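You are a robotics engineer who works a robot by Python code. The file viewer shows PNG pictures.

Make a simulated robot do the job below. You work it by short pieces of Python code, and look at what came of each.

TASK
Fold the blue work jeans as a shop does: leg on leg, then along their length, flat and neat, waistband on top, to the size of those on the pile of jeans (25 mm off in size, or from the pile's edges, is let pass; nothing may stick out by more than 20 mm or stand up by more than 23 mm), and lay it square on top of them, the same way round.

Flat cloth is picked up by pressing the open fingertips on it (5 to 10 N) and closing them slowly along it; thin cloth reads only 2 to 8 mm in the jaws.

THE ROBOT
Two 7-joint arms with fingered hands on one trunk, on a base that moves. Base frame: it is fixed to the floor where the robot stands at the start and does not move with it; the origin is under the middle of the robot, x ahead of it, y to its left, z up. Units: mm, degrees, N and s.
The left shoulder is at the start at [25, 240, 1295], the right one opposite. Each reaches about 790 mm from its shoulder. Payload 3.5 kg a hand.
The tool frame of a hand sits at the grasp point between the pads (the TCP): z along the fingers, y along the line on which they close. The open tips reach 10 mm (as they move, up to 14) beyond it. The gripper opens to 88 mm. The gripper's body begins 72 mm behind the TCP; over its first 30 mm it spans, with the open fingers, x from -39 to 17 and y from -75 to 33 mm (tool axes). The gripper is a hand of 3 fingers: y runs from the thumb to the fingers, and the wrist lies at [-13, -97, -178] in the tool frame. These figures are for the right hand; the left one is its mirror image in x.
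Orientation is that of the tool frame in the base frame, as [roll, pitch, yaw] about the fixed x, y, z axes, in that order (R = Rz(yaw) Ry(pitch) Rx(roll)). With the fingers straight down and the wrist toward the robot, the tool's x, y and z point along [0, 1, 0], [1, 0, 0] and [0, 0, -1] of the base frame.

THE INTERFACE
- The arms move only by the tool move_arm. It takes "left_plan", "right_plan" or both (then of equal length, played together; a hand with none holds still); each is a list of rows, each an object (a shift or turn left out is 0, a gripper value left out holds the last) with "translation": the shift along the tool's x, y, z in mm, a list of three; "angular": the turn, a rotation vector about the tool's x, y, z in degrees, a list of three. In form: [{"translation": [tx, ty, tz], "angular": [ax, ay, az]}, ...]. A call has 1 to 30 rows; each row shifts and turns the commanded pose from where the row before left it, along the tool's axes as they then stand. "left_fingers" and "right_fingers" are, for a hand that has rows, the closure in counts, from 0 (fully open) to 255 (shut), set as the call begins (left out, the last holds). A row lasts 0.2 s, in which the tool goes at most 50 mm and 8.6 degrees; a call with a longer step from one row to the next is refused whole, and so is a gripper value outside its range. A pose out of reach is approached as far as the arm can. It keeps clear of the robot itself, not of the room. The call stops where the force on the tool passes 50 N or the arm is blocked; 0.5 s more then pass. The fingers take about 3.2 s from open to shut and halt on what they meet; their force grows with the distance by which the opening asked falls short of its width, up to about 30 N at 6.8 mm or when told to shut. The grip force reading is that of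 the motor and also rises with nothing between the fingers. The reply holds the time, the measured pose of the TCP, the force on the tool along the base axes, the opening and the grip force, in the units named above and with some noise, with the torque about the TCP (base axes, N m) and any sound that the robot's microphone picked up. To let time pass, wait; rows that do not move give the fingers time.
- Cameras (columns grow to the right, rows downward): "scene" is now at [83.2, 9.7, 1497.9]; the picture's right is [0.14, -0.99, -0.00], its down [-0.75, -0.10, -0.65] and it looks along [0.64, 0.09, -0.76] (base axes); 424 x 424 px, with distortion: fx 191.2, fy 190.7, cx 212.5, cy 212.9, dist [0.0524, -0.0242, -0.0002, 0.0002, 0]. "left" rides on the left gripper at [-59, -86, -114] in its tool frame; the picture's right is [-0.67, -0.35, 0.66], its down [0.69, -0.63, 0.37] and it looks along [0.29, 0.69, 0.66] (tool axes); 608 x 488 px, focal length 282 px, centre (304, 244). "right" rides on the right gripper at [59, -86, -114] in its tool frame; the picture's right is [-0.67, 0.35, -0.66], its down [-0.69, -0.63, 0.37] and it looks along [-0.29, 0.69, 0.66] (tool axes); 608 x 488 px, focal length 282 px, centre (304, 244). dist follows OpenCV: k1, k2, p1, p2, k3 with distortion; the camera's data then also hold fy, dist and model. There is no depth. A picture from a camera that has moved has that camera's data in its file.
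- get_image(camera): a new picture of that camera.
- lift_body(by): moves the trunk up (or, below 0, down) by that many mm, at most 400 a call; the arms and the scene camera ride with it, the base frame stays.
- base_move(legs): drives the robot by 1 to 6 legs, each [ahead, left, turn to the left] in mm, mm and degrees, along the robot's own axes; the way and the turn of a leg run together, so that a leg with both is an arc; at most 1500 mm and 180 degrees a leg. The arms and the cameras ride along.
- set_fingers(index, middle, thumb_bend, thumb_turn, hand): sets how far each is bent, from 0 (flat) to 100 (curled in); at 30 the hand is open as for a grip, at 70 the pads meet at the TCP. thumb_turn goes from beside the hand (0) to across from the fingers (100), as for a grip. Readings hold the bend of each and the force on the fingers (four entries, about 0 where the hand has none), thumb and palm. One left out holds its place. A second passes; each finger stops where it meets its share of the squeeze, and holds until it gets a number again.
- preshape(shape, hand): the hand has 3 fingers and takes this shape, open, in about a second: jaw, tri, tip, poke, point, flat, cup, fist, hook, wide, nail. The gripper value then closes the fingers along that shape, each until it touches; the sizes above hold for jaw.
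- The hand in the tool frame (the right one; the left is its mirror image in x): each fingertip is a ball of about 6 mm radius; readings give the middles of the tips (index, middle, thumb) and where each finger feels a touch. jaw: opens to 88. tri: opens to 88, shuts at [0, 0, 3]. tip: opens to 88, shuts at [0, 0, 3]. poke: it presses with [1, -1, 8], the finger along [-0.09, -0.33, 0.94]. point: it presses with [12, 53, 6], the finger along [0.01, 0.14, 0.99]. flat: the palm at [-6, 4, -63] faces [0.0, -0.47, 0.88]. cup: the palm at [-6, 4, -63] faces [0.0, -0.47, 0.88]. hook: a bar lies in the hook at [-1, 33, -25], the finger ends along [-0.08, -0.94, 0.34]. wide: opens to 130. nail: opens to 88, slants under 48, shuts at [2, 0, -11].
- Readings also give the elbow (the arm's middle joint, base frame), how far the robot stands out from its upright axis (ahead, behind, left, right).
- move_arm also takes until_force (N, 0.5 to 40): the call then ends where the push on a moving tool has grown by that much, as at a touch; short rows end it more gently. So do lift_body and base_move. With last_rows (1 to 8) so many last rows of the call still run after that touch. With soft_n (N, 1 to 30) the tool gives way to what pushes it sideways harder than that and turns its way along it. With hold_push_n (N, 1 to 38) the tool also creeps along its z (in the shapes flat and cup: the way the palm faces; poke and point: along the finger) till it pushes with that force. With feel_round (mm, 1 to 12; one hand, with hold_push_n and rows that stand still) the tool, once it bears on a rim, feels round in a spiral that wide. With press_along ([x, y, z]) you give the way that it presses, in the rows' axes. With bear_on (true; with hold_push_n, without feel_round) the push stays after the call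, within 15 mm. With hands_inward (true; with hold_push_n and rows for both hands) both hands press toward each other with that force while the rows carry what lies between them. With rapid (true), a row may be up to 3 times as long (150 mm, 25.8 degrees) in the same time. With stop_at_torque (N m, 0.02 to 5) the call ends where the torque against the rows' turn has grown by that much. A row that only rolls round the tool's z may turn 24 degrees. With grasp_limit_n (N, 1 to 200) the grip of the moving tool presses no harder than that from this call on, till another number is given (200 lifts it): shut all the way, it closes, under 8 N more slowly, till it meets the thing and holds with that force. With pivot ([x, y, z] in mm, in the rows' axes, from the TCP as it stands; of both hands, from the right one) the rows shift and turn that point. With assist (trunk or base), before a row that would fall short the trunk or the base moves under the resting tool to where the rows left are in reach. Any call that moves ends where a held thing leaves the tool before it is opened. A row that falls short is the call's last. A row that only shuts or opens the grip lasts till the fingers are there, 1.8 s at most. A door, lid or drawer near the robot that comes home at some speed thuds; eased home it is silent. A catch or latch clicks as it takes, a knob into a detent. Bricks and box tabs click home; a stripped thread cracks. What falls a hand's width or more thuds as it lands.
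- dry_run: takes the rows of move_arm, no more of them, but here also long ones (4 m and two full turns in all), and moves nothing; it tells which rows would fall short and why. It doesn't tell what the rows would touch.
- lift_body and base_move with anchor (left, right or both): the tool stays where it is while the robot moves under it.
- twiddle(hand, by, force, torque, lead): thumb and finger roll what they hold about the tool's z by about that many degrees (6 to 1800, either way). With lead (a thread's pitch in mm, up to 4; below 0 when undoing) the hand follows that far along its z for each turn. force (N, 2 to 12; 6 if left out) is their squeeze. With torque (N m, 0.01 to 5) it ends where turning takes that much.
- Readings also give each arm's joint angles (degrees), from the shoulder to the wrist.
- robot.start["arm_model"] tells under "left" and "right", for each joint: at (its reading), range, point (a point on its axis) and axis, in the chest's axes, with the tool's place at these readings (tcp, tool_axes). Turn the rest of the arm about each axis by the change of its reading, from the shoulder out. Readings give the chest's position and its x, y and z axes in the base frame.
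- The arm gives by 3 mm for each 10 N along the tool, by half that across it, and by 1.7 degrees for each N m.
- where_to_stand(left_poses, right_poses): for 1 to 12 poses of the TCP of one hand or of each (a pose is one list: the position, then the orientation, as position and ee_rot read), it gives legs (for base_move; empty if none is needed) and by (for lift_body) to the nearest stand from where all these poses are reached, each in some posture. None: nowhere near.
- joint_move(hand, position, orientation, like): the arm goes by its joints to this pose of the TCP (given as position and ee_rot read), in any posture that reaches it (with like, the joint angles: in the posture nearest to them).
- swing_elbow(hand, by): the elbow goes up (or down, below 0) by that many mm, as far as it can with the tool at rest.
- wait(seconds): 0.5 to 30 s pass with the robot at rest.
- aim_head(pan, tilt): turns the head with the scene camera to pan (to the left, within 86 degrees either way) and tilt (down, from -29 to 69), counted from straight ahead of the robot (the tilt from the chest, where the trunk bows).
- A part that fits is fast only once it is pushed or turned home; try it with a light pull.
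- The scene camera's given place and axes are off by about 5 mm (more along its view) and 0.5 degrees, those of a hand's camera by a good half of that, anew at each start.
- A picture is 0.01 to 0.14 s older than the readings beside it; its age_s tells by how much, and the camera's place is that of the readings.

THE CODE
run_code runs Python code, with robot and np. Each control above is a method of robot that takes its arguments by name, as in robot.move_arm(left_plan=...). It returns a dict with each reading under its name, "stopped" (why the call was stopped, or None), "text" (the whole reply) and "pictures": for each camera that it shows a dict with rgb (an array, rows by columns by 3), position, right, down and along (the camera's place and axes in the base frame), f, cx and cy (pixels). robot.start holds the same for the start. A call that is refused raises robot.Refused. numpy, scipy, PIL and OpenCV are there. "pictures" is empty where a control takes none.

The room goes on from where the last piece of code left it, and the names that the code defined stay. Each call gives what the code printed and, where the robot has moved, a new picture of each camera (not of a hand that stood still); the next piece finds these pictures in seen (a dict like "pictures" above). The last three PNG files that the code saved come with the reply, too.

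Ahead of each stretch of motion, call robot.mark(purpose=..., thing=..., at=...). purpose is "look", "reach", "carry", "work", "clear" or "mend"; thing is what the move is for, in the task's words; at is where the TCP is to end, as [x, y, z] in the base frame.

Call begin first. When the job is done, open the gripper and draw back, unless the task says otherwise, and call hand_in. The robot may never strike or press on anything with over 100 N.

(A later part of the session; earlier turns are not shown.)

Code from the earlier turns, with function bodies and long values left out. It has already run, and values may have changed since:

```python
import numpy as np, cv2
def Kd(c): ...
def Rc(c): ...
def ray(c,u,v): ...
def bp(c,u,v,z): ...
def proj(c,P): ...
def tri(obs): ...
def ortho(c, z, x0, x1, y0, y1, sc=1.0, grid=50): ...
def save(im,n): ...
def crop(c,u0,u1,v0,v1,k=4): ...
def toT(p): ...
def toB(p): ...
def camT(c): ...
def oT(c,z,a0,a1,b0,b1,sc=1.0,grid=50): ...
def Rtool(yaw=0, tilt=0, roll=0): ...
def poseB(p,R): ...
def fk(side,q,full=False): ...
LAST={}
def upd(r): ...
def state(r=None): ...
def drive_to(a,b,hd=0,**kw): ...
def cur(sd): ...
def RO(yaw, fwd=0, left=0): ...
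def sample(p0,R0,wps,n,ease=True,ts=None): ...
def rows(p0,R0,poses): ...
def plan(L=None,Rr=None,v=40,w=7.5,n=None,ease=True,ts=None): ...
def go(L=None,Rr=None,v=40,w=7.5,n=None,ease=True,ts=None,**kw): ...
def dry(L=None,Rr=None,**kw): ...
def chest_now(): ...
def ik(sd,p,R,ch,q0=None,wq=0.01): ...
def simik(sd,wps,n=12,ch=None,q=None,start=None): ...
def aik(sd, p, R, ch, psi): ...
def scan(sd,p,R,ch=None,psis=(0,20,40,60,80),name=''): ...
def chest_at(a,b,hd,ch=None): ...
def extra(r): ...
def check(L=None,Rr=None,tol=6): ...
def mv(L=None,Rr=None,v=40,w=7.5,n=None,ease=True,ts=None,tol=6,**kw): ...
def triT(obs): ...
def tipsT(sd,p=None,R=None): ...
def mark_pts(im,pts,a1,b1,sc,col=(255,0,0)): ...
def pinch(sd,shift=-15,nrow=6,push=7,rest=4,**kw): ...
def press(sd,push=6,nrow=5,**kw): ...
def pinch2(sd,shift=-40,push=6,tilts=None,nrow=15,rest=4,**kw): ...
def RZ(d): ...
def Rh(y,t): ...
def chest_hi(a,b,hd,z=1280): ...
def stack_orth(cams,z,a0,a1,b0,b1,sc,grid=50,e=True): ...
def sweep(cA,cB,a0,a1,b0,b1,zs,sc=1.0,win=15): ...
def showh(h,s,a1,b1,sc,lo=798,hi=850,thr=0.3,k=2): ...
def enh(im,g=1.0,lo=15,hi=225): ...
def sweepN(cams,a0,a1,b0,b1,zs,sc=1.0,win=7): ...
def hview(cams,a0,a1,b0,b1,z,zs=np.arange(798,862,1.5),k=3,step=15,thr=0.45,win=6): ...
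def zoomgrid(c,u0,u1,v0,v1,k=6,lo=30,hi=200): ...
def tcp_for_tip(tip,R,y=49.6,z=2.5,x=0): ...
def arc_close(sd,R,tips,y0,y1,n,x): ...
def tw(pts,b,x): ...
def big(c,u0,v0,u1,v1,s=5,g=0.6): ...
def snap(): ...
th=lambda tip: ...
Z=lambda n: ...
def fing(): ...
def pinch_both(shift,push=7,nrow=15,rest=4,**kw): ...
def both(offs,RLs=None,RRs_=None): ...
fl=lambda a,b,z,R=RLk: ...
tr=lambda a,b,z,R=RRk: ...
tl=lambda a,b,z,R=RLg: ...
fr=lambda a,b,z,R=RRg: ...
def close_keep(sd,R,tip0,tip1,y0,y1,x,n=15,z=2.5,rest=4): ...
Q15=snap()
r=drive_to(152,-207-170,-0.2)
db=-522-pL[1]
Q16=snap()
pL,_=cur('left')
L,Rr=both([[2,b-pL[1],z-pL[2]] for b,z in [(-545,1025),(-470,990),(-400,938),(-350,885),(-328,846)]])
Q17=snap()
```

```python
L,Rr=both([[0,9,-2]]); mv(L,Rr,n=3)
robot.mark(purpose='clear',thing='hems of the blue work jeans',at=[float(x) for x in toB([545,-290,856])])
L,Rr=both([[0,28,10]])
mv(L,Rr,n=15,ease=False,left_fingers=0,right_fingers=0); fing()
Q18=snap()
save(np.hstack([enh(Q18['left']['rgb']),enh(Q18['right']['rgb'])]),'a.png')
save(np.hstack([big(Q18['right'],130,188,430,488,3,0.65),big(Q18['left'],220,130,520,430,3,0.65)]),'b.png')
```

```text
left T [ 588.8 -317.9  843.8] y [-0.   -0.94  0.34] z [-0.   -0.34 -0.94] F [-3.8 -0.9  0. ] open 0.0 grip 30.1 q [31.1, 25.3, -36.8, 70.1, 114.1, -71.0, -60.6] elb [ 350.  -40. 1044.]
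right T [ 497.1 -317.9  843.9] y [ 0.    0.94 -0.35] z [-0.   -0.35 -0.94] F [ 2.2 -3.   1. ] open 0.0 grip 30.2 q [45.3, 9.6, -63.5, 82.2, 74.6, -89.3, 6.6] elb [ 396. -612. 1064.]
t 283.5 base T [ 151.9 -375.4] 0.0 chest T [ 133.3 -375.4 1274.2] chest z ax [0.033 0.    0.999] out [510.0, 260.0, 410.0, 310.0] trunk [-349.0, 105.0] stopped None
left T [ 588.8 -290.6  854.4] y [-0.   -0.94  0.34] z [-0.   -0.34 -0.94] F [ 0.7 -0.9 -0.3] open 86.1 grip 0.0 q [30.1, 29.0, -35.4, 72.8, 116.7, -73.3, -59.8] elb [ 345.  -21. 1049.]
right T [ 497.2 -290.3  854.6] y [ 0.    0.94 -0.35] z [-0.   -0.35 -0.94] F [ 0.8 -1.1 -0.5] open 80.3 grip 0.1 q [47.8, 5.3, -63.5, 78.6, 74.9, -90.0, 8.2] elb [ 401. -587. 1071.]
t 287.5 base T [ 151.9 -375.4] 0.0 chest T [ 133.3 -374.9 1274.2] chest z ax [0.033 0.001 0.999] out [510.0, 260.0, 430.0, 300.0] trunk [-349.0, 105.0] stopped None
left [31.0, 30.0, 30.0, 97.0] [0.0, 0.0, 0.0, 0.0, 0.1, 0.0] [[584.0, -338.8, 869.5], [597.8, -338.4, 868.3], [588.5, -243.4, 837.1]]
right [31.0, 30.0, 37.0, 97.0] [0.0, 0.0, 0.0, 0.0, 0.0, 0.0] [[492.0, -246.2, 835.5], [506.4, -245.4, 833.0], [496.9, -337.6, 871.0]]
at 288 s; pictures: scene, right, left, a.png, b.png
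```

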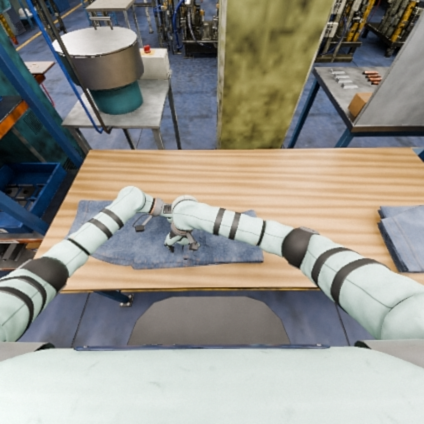

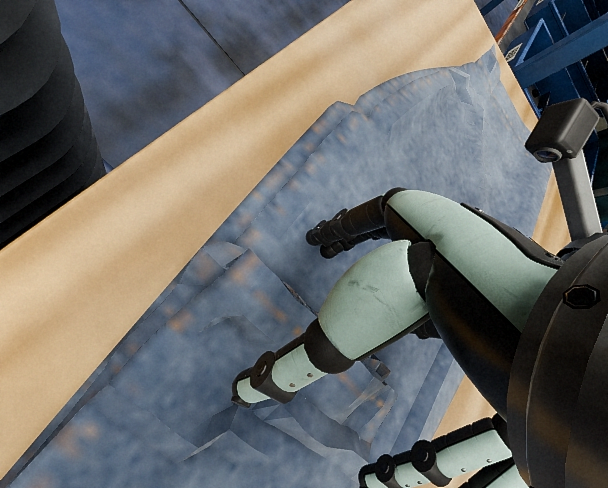

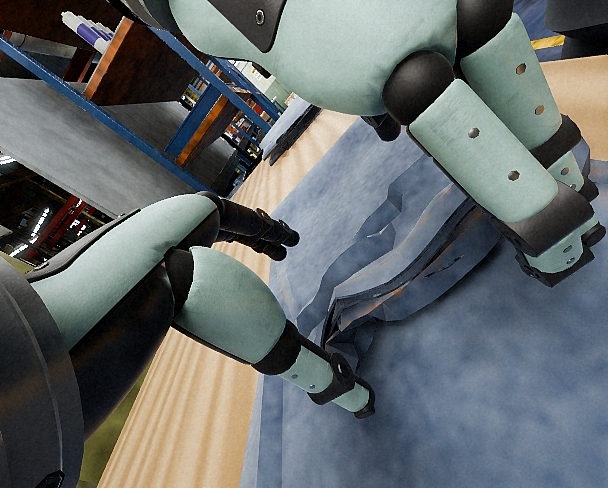

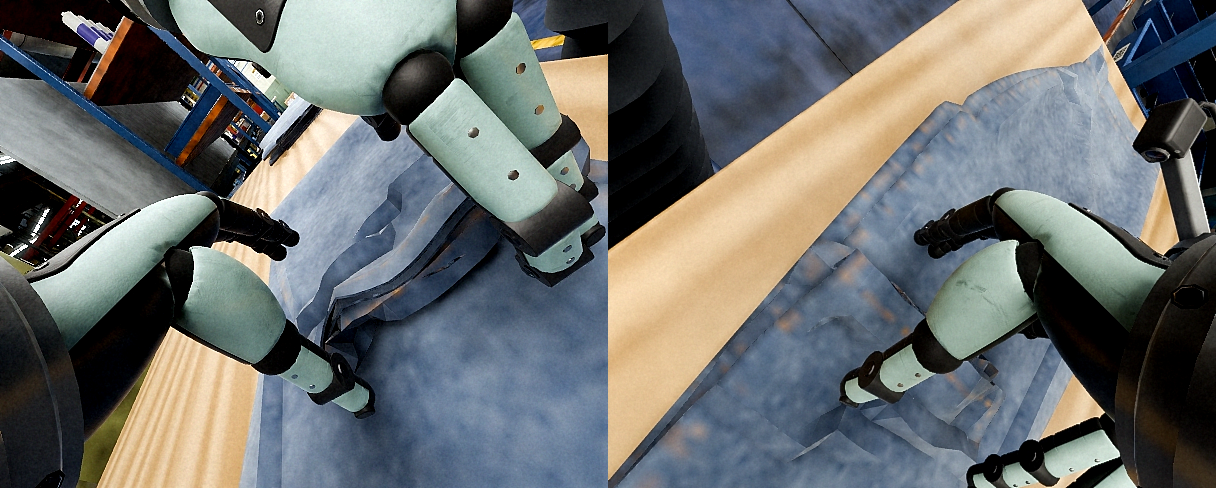

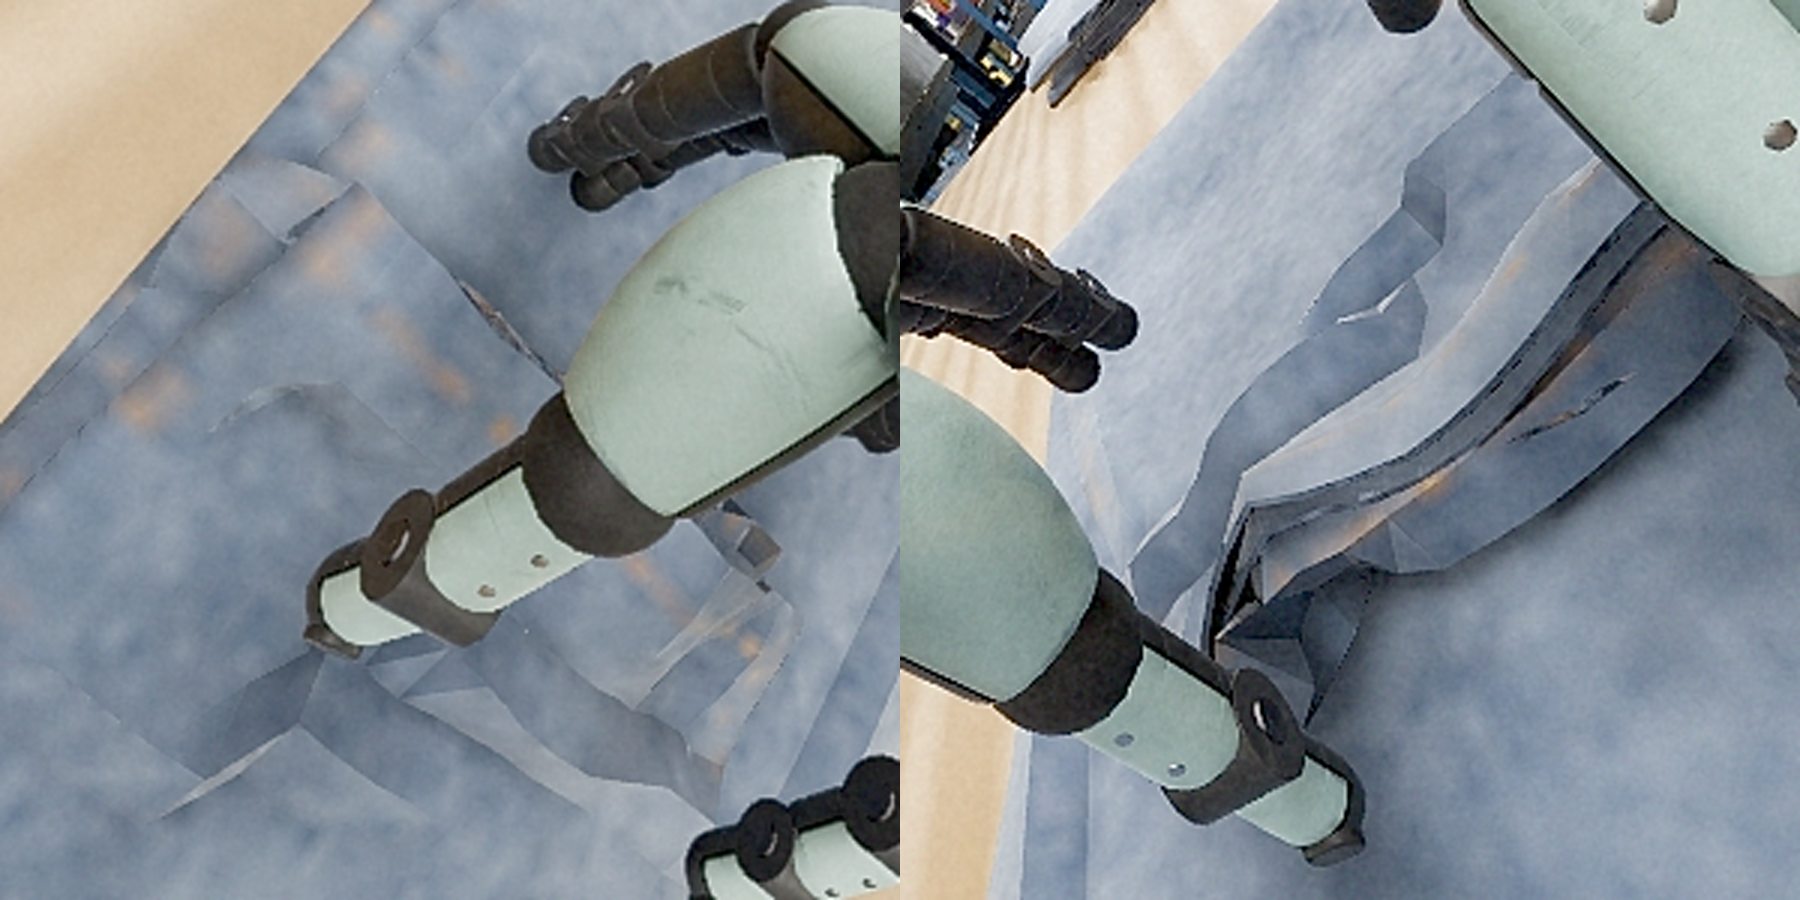

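```python
for z in (822,836):
    save(np.hstack([enh(oT(Q18[k],z,420,680,-440,-200,3,20)) for k in ('right','left')]),'z%d.png'%z)
zs=np.arange(806,850,1.5)
H,S=sweep(Q18['right'],Q18['left'],430,680,-440,-150,zs,1.0,7)
np.set_printoptions(linewidth=250)
print('b   ',list(range(-160,-440,-20)))
for a in range(660,440,-20):
    print(a,[ (int(H[680-a,-150-b]) if S[680-a,-150-b]>0.6 else '  -') for b in range(-160,-440,-20)])
```

```text
b    [-160, -180, -200, -220, -240, -260, -280, -300, -320, -340, -360, -380, -400, -420]
660 ['  -', '  -', '  -', '  -', 843, 843, '  -', '  -', 830, '  -', '  -', '  -', '  -', '  -']
640 ['  -', '  -', '  -', '  -', 840, '  -', '  -', '  -', '  -', '  -', '  -', '  -', '  -', '  -']
620 ['  -', '  -', '  -', '  -', '  -', '  -', '  -', '  -', '  -', '  -', '  -', '  -', '  -', '  -']
600 ['  -', '  -', '  -', '  -', '  -', '  -', '  -', '  -', '  -', '  -', '  -', '  -', '  -', '  -']
580 ['  -', '  -', '  -', 834, '  -', '  -', 809, '  -', 825, 834, '  -', '  -', '  -', '  -']
560 ['  -', '  -', '  -', 837, '  -', 806, 806, '  -', '  -', '  -', '  -', '  -', '  -', '  -']
540 ['  -', '  -', 818, '  -', '  -', '  -', 843, 819, 816, '  -', 828, '  -', '  -', '  -']
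520 ['  -', '  -', '  -', '  -', '  -', '  -', 813, '  -', '  -', '  -', '  -', '  -', '  -', '  -']
500 ['  -', '  -', '  -', '  -', '  -', '  -', '  -', '  -', '  -', '  -', '  -', '  -', '  -', '  -']
480 ['  -', '  -', '  -', '  -', '  -', '  -', '  -', 833, '  -', '  -', '  -', '  -', '  -', '  -']
460 ['  -', '  -', '  -', '  -', '  -', '  -', '  -', '  -', 849, '  -', '  -', '  -', '  -', '  -']
at 288 s; pictures: z822.png, z836.png
```

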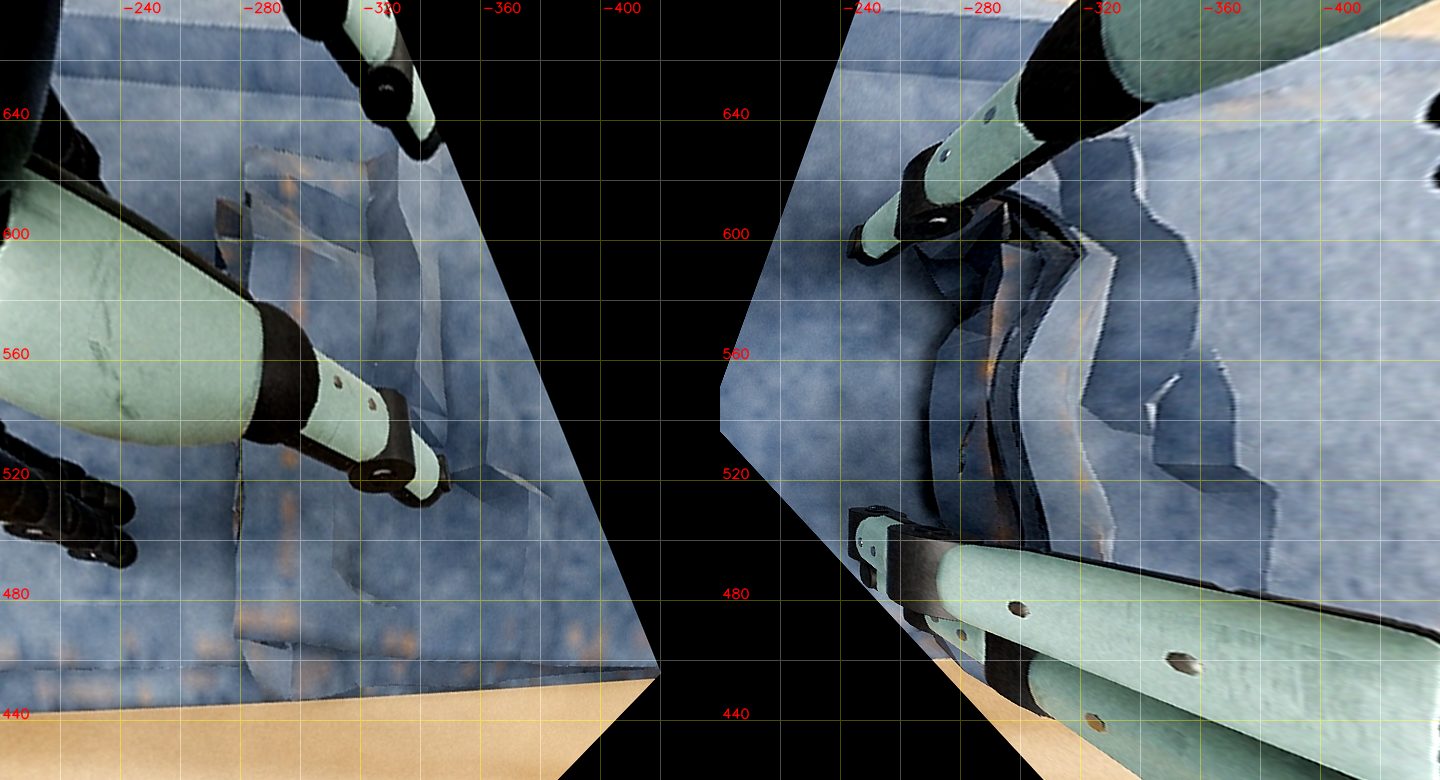

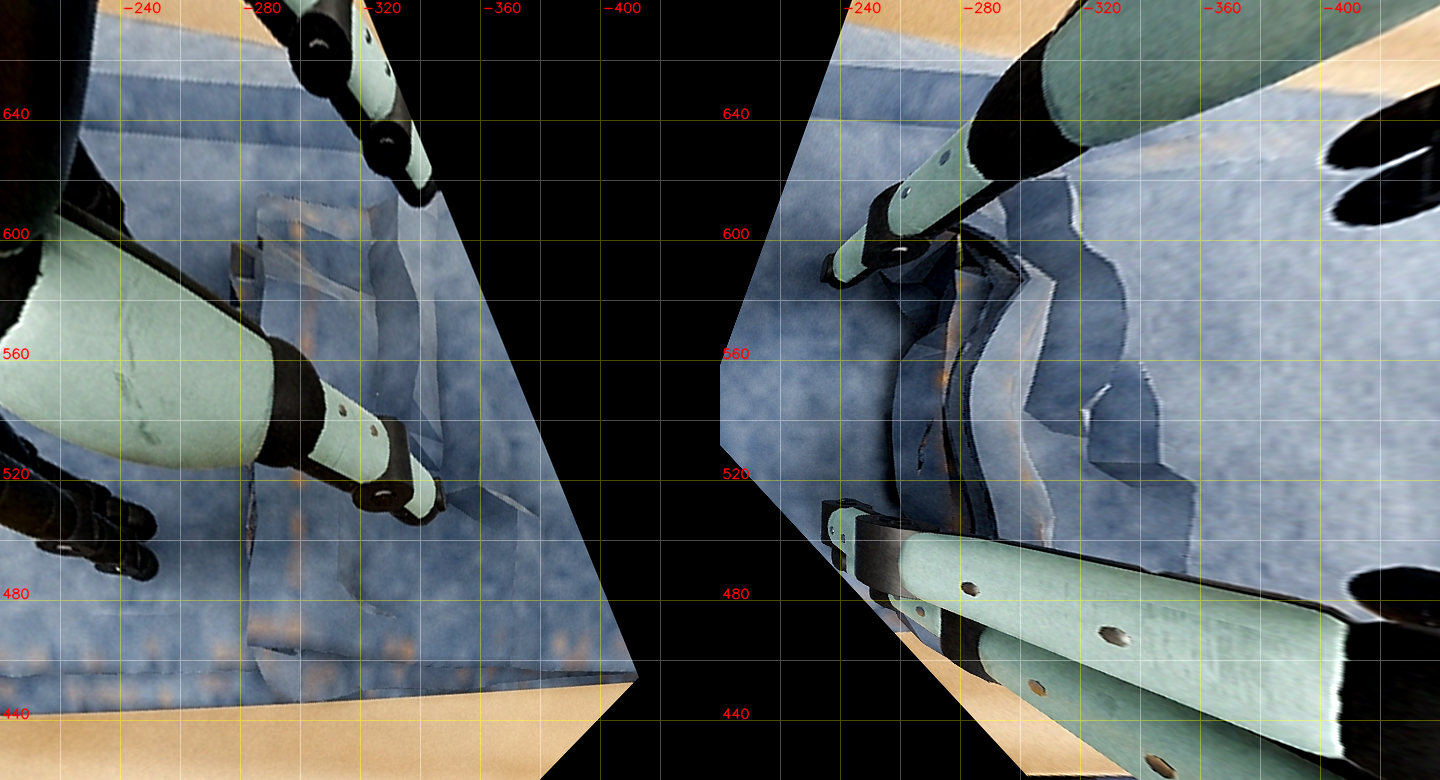

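```python
robot.mark(purpose='work',thing='pat the hems of the blue work jeans flat',at=[float(x) for x in toB([550,-335,838])])
path=[(-256,850),(-274,854),(-286,840),(-290,822)]
L=[tl(592,b,z) for b,z in path]; Rr=[fr(a,b,z) for (b,z),a in zip(path,(505,515,520,520))]
mv(L,Rr,v=12)
dn=lambda sd: [float(x) for x in cur(sd)[1].T@[0,0,-1]]
print(dn('left'),dn('right'))
L,Rr=both([[0,0,-4]]); mv(L,Rr,n=2,tol=9); fing()
Q19=snap()
L,Rr=both([[0,6,18],[0,40,36]]); mv(L,Rr,v=14); fing()
Q20=snap()
save(np.hstack([big(Q19['right'],130,128,430,428,3,0.65),big(Q19['left'],220,160,520,460,3,0.65)]),'a.png')
save(np.hstack([big(Q20['right'],130,188,430,488,3,0.65),big(Q20['left'],220,130,520,430,3,0.65)]),'b.png')
```

```text
left T [ 591.7 -337.1  841.3] y [-0.   -0.94  0.34] z [-0.   -0.34 -0.94] F [0.9 1.5 1.1] open 86.1 grip 0.1 q [32.4, 22.6, -37.4, 68.1, 112.2, -69.7, -60.3] elb [ 356.  -55. 1043.]
right T [ 517.3 -335.5  842. ] y [-0.    0.94 -0.34] z [-0.   -0.34 -0.94] F [-0.4 -0.4  2. ] open 80.3 grip 0.0 q [45.4, 11.8, -61.7, 80.7, 76.0, -87.7, 1.9] elb [ 398. -623. 1067.]
t 290.1 base T [ 151.9 -375.4] 0.0 chest T [ 133.2 -375.3 1274.2] chest z ax [0.033 0.001 0.999] out [510.0, 260.0, 400.0, 320.0] trunk [-349.0, 105.0] stopped None
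[0.001745328365898313, -0.3403790317854804, 0.940286694870067] [-0.001745328365898306, 0.33709474499777325, 0.941469110870761]
left T [ 591.6 -336.6  836.6] y [-0.   -0.94  0.34] z [-0.   -0.34 -0.94] F [2.4 0.3 1.7] open 79.5 grip 0.1 q [32.3, 22.2, -37.3, 67.0, 112.2, -69.7, -61.3] elb [ 356.  -57. 1042.]
right T [ 517.1 -335.8  838.5] y [-0.    0.94 -0.34] z [-0.   -0.34 -0.94] F [ 0.4 -1.2  3. ] open 79.8 grip 0.0 q [45.2, 11.6, -61.7, 80.2, 75.6, -87.0, 1.2] elb [ 397. -623. 1065.]
t 291.0 base T [ 151.9 -375.4] 0.0 chest T [ 132.9 -375.4 1274.3] chest z ax [0.033 0.001 1.   ] out [510.0, 260.0, 400.0, 310.0] trunk [-349.0, 105.0] stopped None
left [31.0, 30.0, 36.0, 97.0] [0.0, 0.0, 0.0, 0.1, 0.1, 0.0] [[586.8, -384.8, 851.6], [600.6, -384.4, 850.4], [592.7, -290.3, 818.7]]
right [31.0, 30.0, 37.0, 97.0] [0.1, 0.0, 0.0, 0.0, 0.0, 0.0] [[511.8, -291.5, 820.0], [525.8, -289.7, 819.1], [516.9, -383.3, 854.3]]
left T [ 591.5 -296.4  872.4] y [-0.   -0.94  0.34] z [-0.   -0.34 -0.94] F [-0.  -1.2 -0.2] open 85.6 grip 0.0 q [31.1, 29.6, -35.5, 75.5, 116.2, -73.3, -56.4] elb [ 349.  -19. 1055.]
right T [ 517.1 -295.   872.6] y [ 0.    0.94 -0.34] z [-0.   -0.34 -0.94] F [ 1.3 -1.9 -0.1] open 80.6 grip 0.0 q [49.6, 6.0, -60.6, 77.8, 77.7, -91.9, 6.5] elb [ 409. -589. 1080.]
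t 292.6 base T [ 151.9 -375.4] 0.0 chest T [ 133.1 -374.5 1275.1] chest z ax [0.033 0.001 1.   ] out [510.0, 260.0, 440.0, 300.0] trunk [-349.0, 105.0] stopped None
left [31.0, 30.0, 31.0, 97.0] [0.0, 0.0, 0.0, 0.0, 0.0, 0.1] [[586.8, -344.6, 887.6], [600.6, -344.2, 886.4], [592.7, -250.2, 854.3]]
right [31.0, 30.0, 37.0, 97.0] [0.1, 0.0, 0.0, 0.0, 0.0, 0.1] [[512.6, -250.1, 853.0], [525.8, -248.9, 852.9], [516.9, -342.3, 888.7]]
at 293 s; pictures: scene, right, left, a.png, b.png
```

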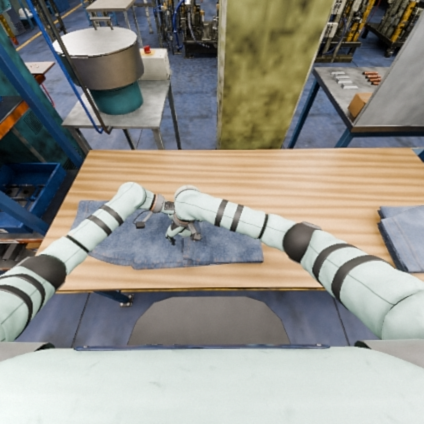

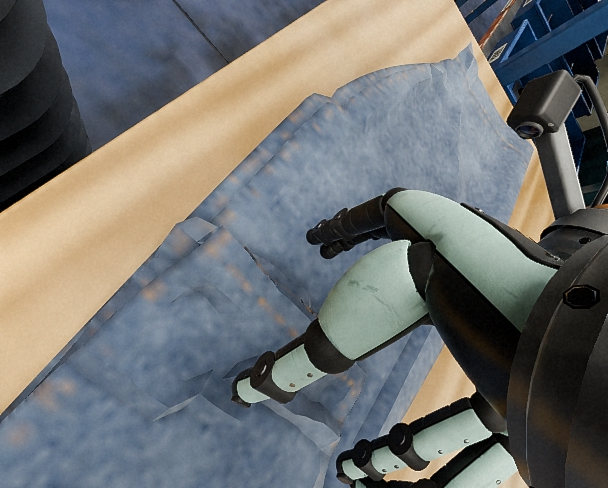

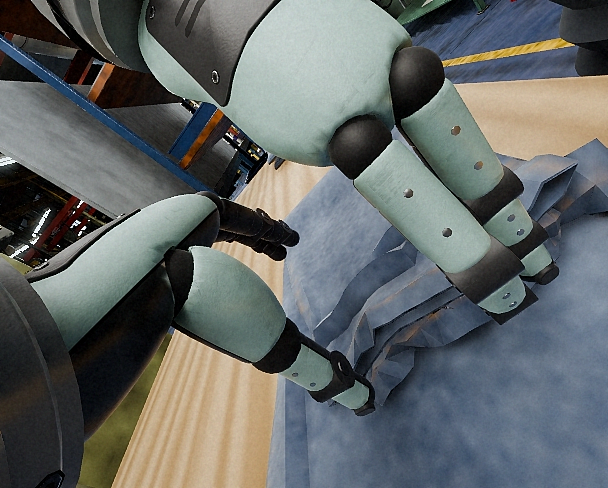

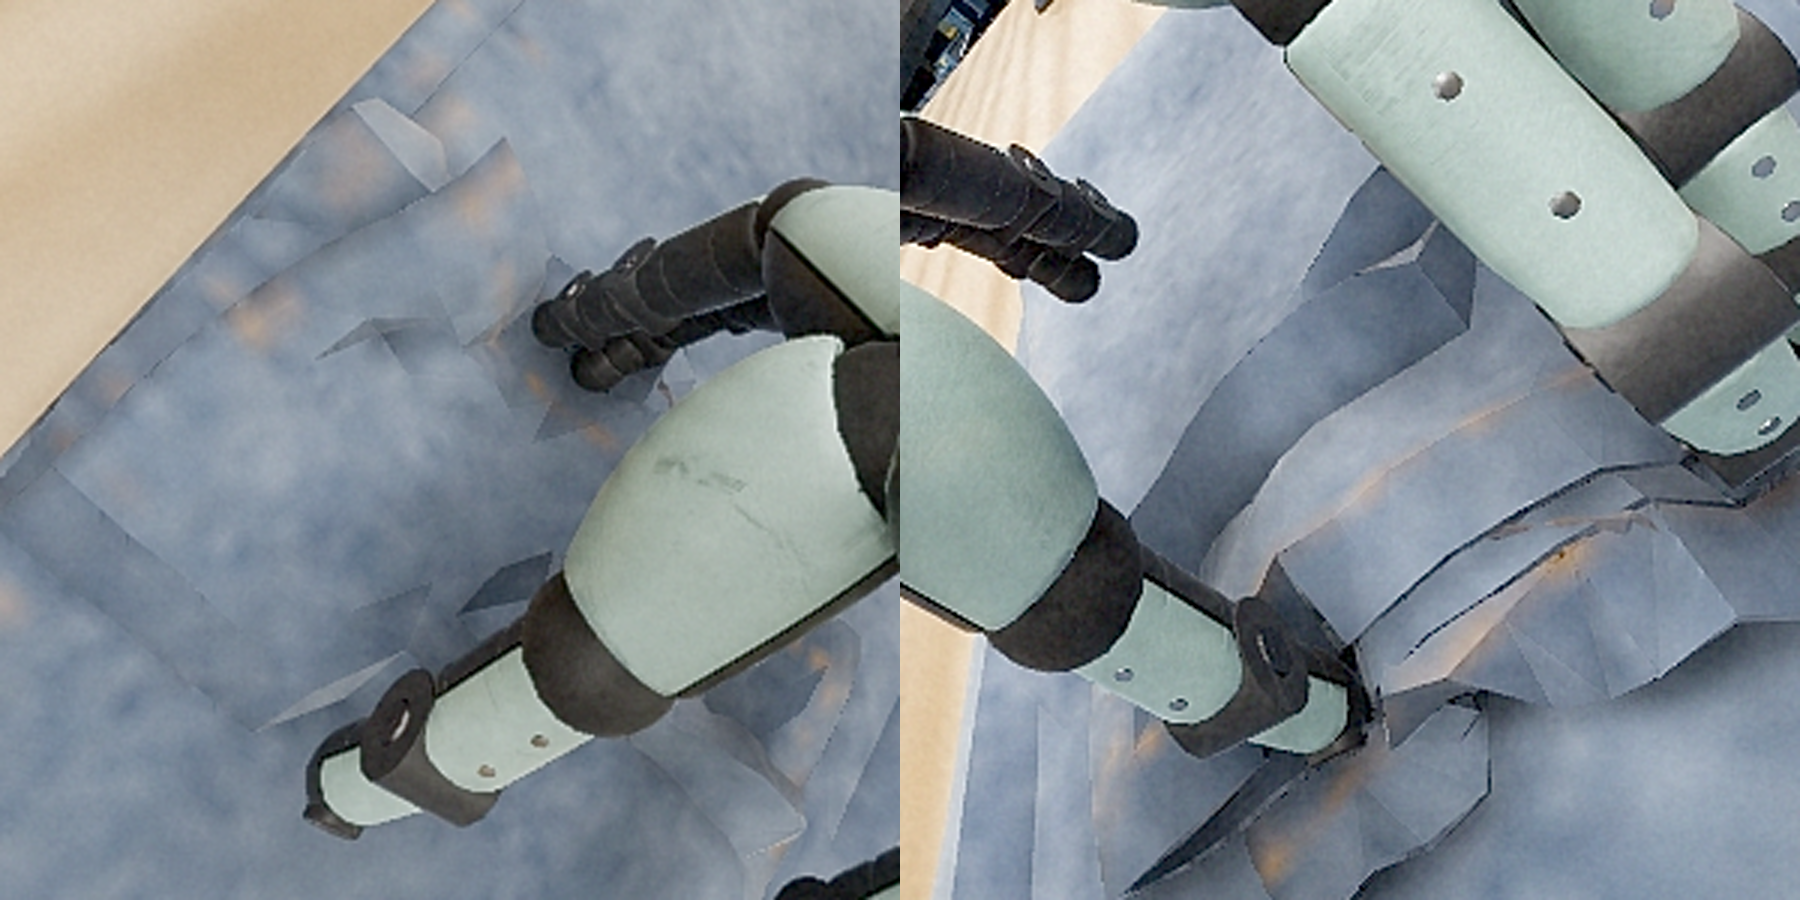

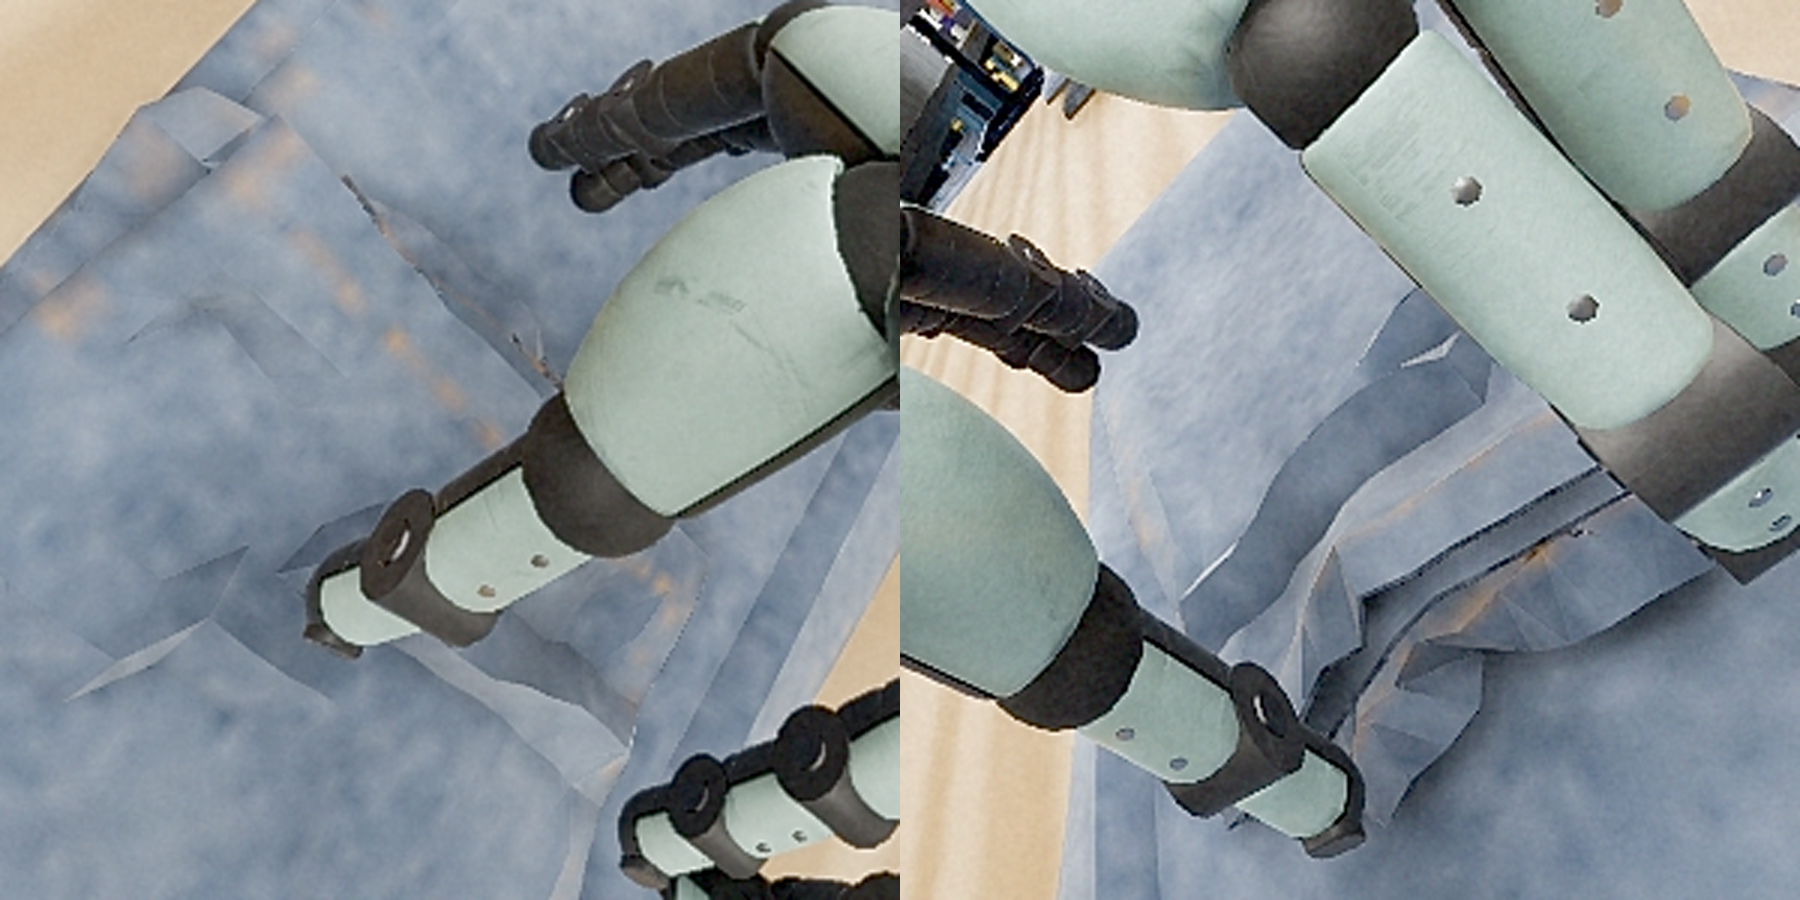

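```python
for z in (822,832):
    save(np.hstack([enh(oT(Q20[k],z,420,680,-440,-200,3,20)) for k in ('right','left')]),'z%d.png'%z)
save(np.hstack([enh(oT(Q20['right'],808,420,780,-120,280,2,20)),enh(oT(Q20['scene'],808,420,780,-120,280,2,20))]),'a.png')
```

```text
at 293 s; pictures: z822.png, z832.png, a.png
```

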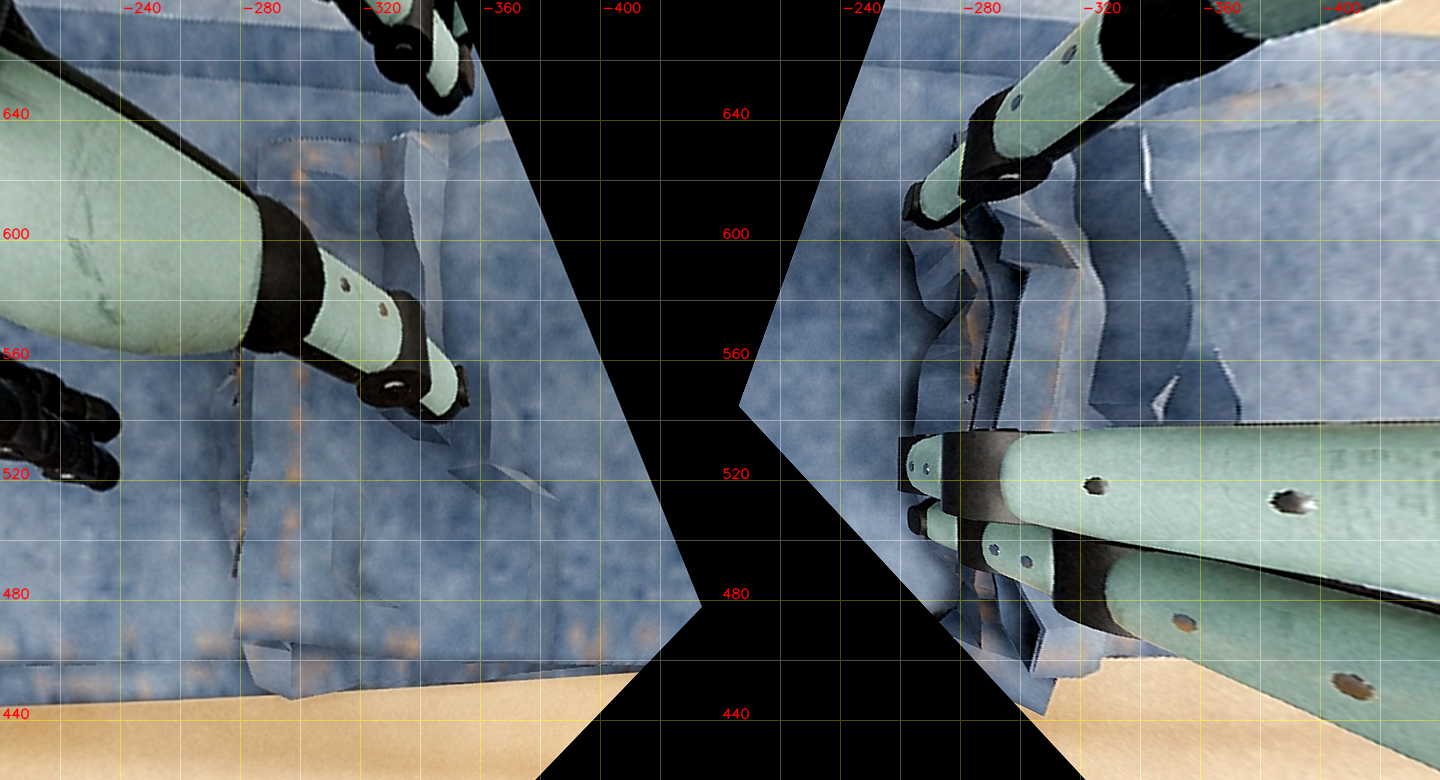

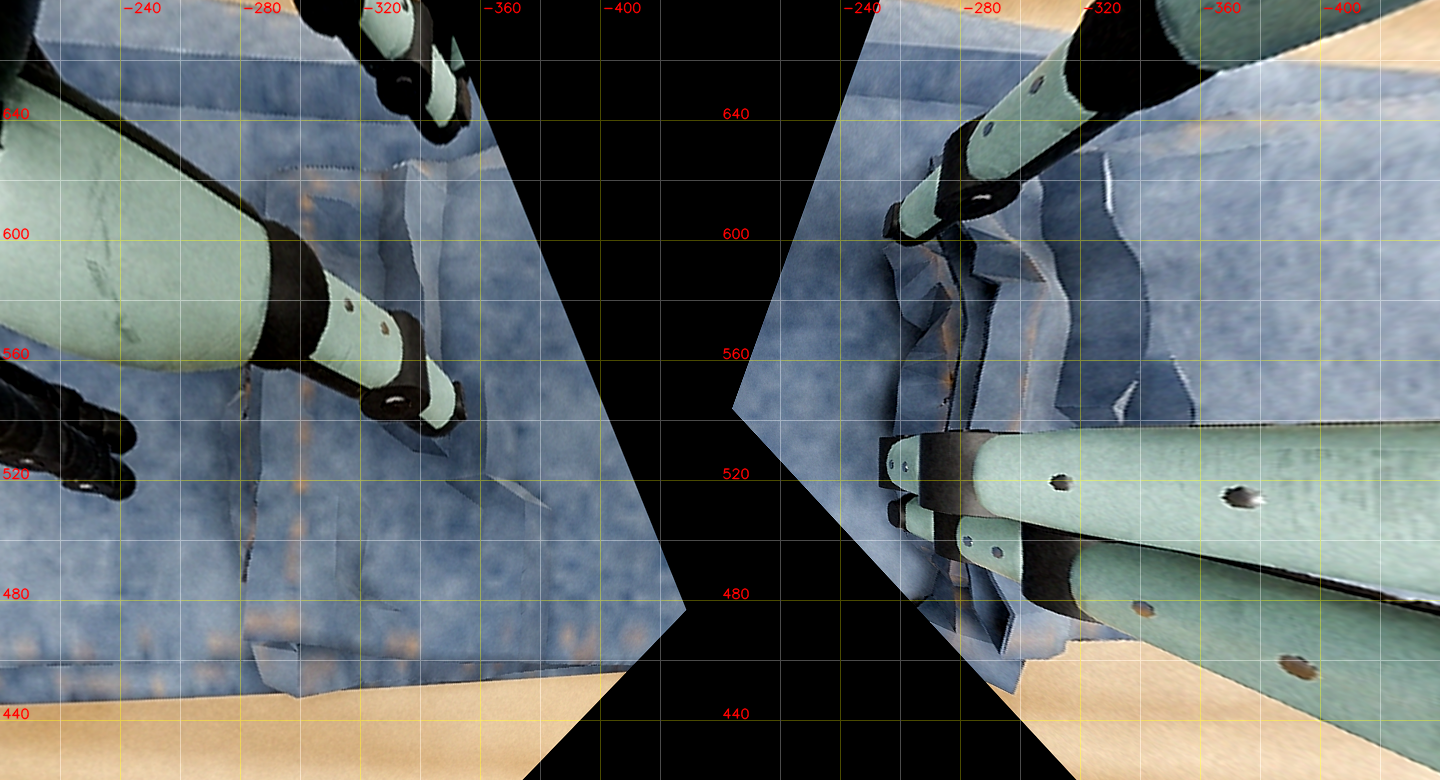

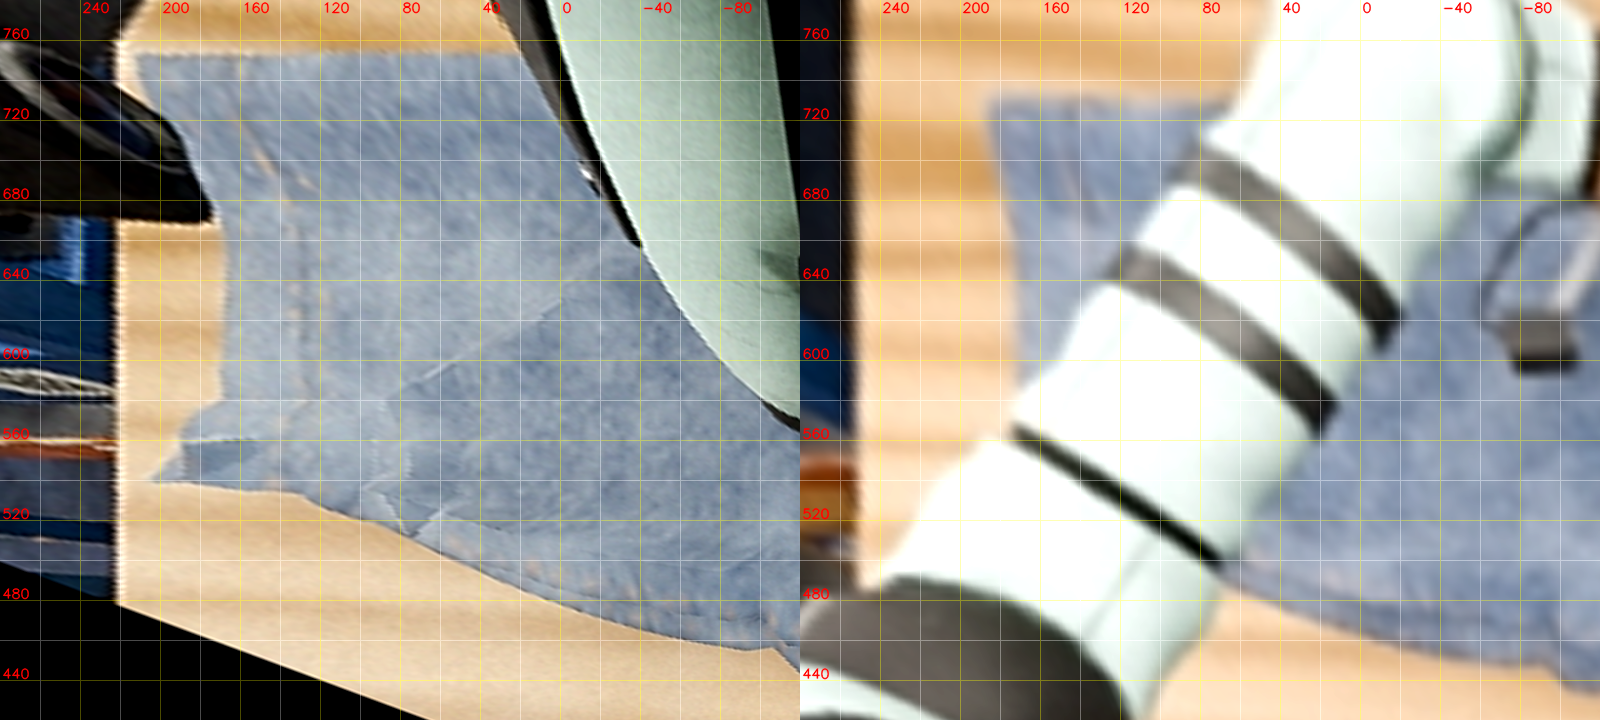

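```python
robot.mark(purpose='work',thing='slide the blue work jeans clear of the rack',at=[float(x) for x in toB([555,-590,836])])
L=[tl(600,-330,852),tl(608,-392,842),tl(610,-400,820)]; Rr=[fr(512,-330,852),fr(506,-392,842),fr(505,-400,820)]
mv(L,Rr,v=25)
r=upd(robot.move_arm(left_plan=Z(4),right_plan=Z(4),hold_push_n=8)); extra(r); state(); fing()
Q21=snap()
def drag(off,n,push,**kw):
    L,Rr=both([off]); pl=plan(L,Rr,n=n,ease=False)
    d=robot.dry_run(**pl); assert 'every row is in reach' in d['text'],d['text']
    r=upd(robot.move_arm(**pl,hold_push_n=push,**kw)); extra(r); state(); fing(); return r
drag([0,-45,0],5,8)
Q22=snap()
save(np.vstack([enh(oT(Q['scene'],812,380,800,-800,260,1.2,50)) for Q in (Q21,Q22)]),'b.png')
```

```text
left T [ 610.6 -446.7  838.1] y [ 0.   -0.94  0.34] z [ 0.   -0.34 -0.94] F [ 0.  -1.8  0.3] open 85.0 grip 0.1 q [41.5, 7.1, -39.5, 51.4, 105.5, -62.7, -62.4] elb [ 389. -145. 1055.]
right T [ 504.1 -446.8  839.6] y [-0.01  0.94 -0.34] z [ 0.   -0.34 -0.94] F [-0.6 -0.7  1. ] open 80.6 grip 0.0 q [36.6, 29.1, -57.6, 97.3, 78.8, -89.6, -2.3] elb [ 366. -721. 1062.]
t 296.1 base T [ 151.8 -375.5] 0.0 chest T [ 133.3 -376.7 1274.2] chest z ax [ 0.033 -0.001  0.999] out [530.0, 260.0, 310.0, 410.0] trunk [-349.0, 105.0] stopped None
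left T [ 610.1 -449.1  833.3] y [ 0.   -0.94  0.34] z [ 0.   -0.34 -0.94] F [0.6 0.7 4. ] open 84.2 grip 0.0 q [41.9, 6.1, -39.4, 49.4, 105.4, -62.4, -63.7] elb [ 389. -151. 1056.]
right T [ 504.  -447.7  835.2] y [-0.01  0.94 -0.34] z [ 0.   -0.34 -0.94] F [-0.6  0.6  4.4] open 80.3 grip 0.1 q [36.1, 29.0, -57.5, 96.7, 78.3, -88.4, -3.7] elb [ 363. -722. 1060.]
t 297.4 base T [ 151.9 -375.4] 0.0 chest T [ 132.1 -376.5 1274.2] chest z ax [ 0.032 -0.     1.   ] out [520.0, 260.0, 300.0, 420.0] trunk [-349.0, 105.0] stopped None
left [31.0, 30.0, 8.0, 97.0] [0.0, 0.0, 0.0, 0.0, 0.0, 0.0] [[605.5, -497.4, 848.2], [619.3, -496.9, 847.0], [610.1, -401.7, 815.1]]
right [30.0, 30.0, 37.0, 97.0] [0.1, 0.0, 0.0, 0.0, 0.0, 0.1] [[498.2, -402.6, 816.5], [512.4, -401.5, 815.7], [504.1, -495.1, 851.1]]
left T [ 610.1 -494.2  834.3] y [ 0.   -0.94  0.34] z [ 0.   -0.34 -0.94] F [ 1.1 -0.   1. ] open 84.2 grip 0.1 q [45.9, -0.7, -38.9, 40.7, 104.1, -59.4, -66.3] elb [ 397. -190. 1069.]
right T [ 503.8 -492.9  837. ] y [-0.01  0.94 -0.34] z [ 0.   -0.34 -0.94] F [-0.8  1.1  1.7] open 79.7 grip 0.1 q [33.8, 35.9, -55.6, 100.4, 80.7, -87.2, -7.3] elb [ 350. -757. 1070.]
t 299.1 base T [ 151.8 -375.5] 0.0 chest T [ 133.  -377.4 1274.2] chest z ax [ 0.033 -0.001  0.999] out [520.0, 260.0, 300.0, 450.0] trunk [-349.0, 105.0] stopped None
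left [31.0, 30.0, 12.0, 97.0] [0.1, 0.0, 0.0, 0.0, 0.0, 0.0] [[605.5, -542.5, 849.2], [619.3, -542.0, 848.1], [611.0, -440.3, 818.2]]
right [31.0, 32.0, 37.0, 97.0] [0.0, 0.1, 0.1, 0.1, 0.0, 0.1] [[498.5, -449.1, 817.5], [511.9, -449.2, 817.1], [503.9, -540.2, 853.1]]
at 299 s; pictures: scene, right, left, b.png
```

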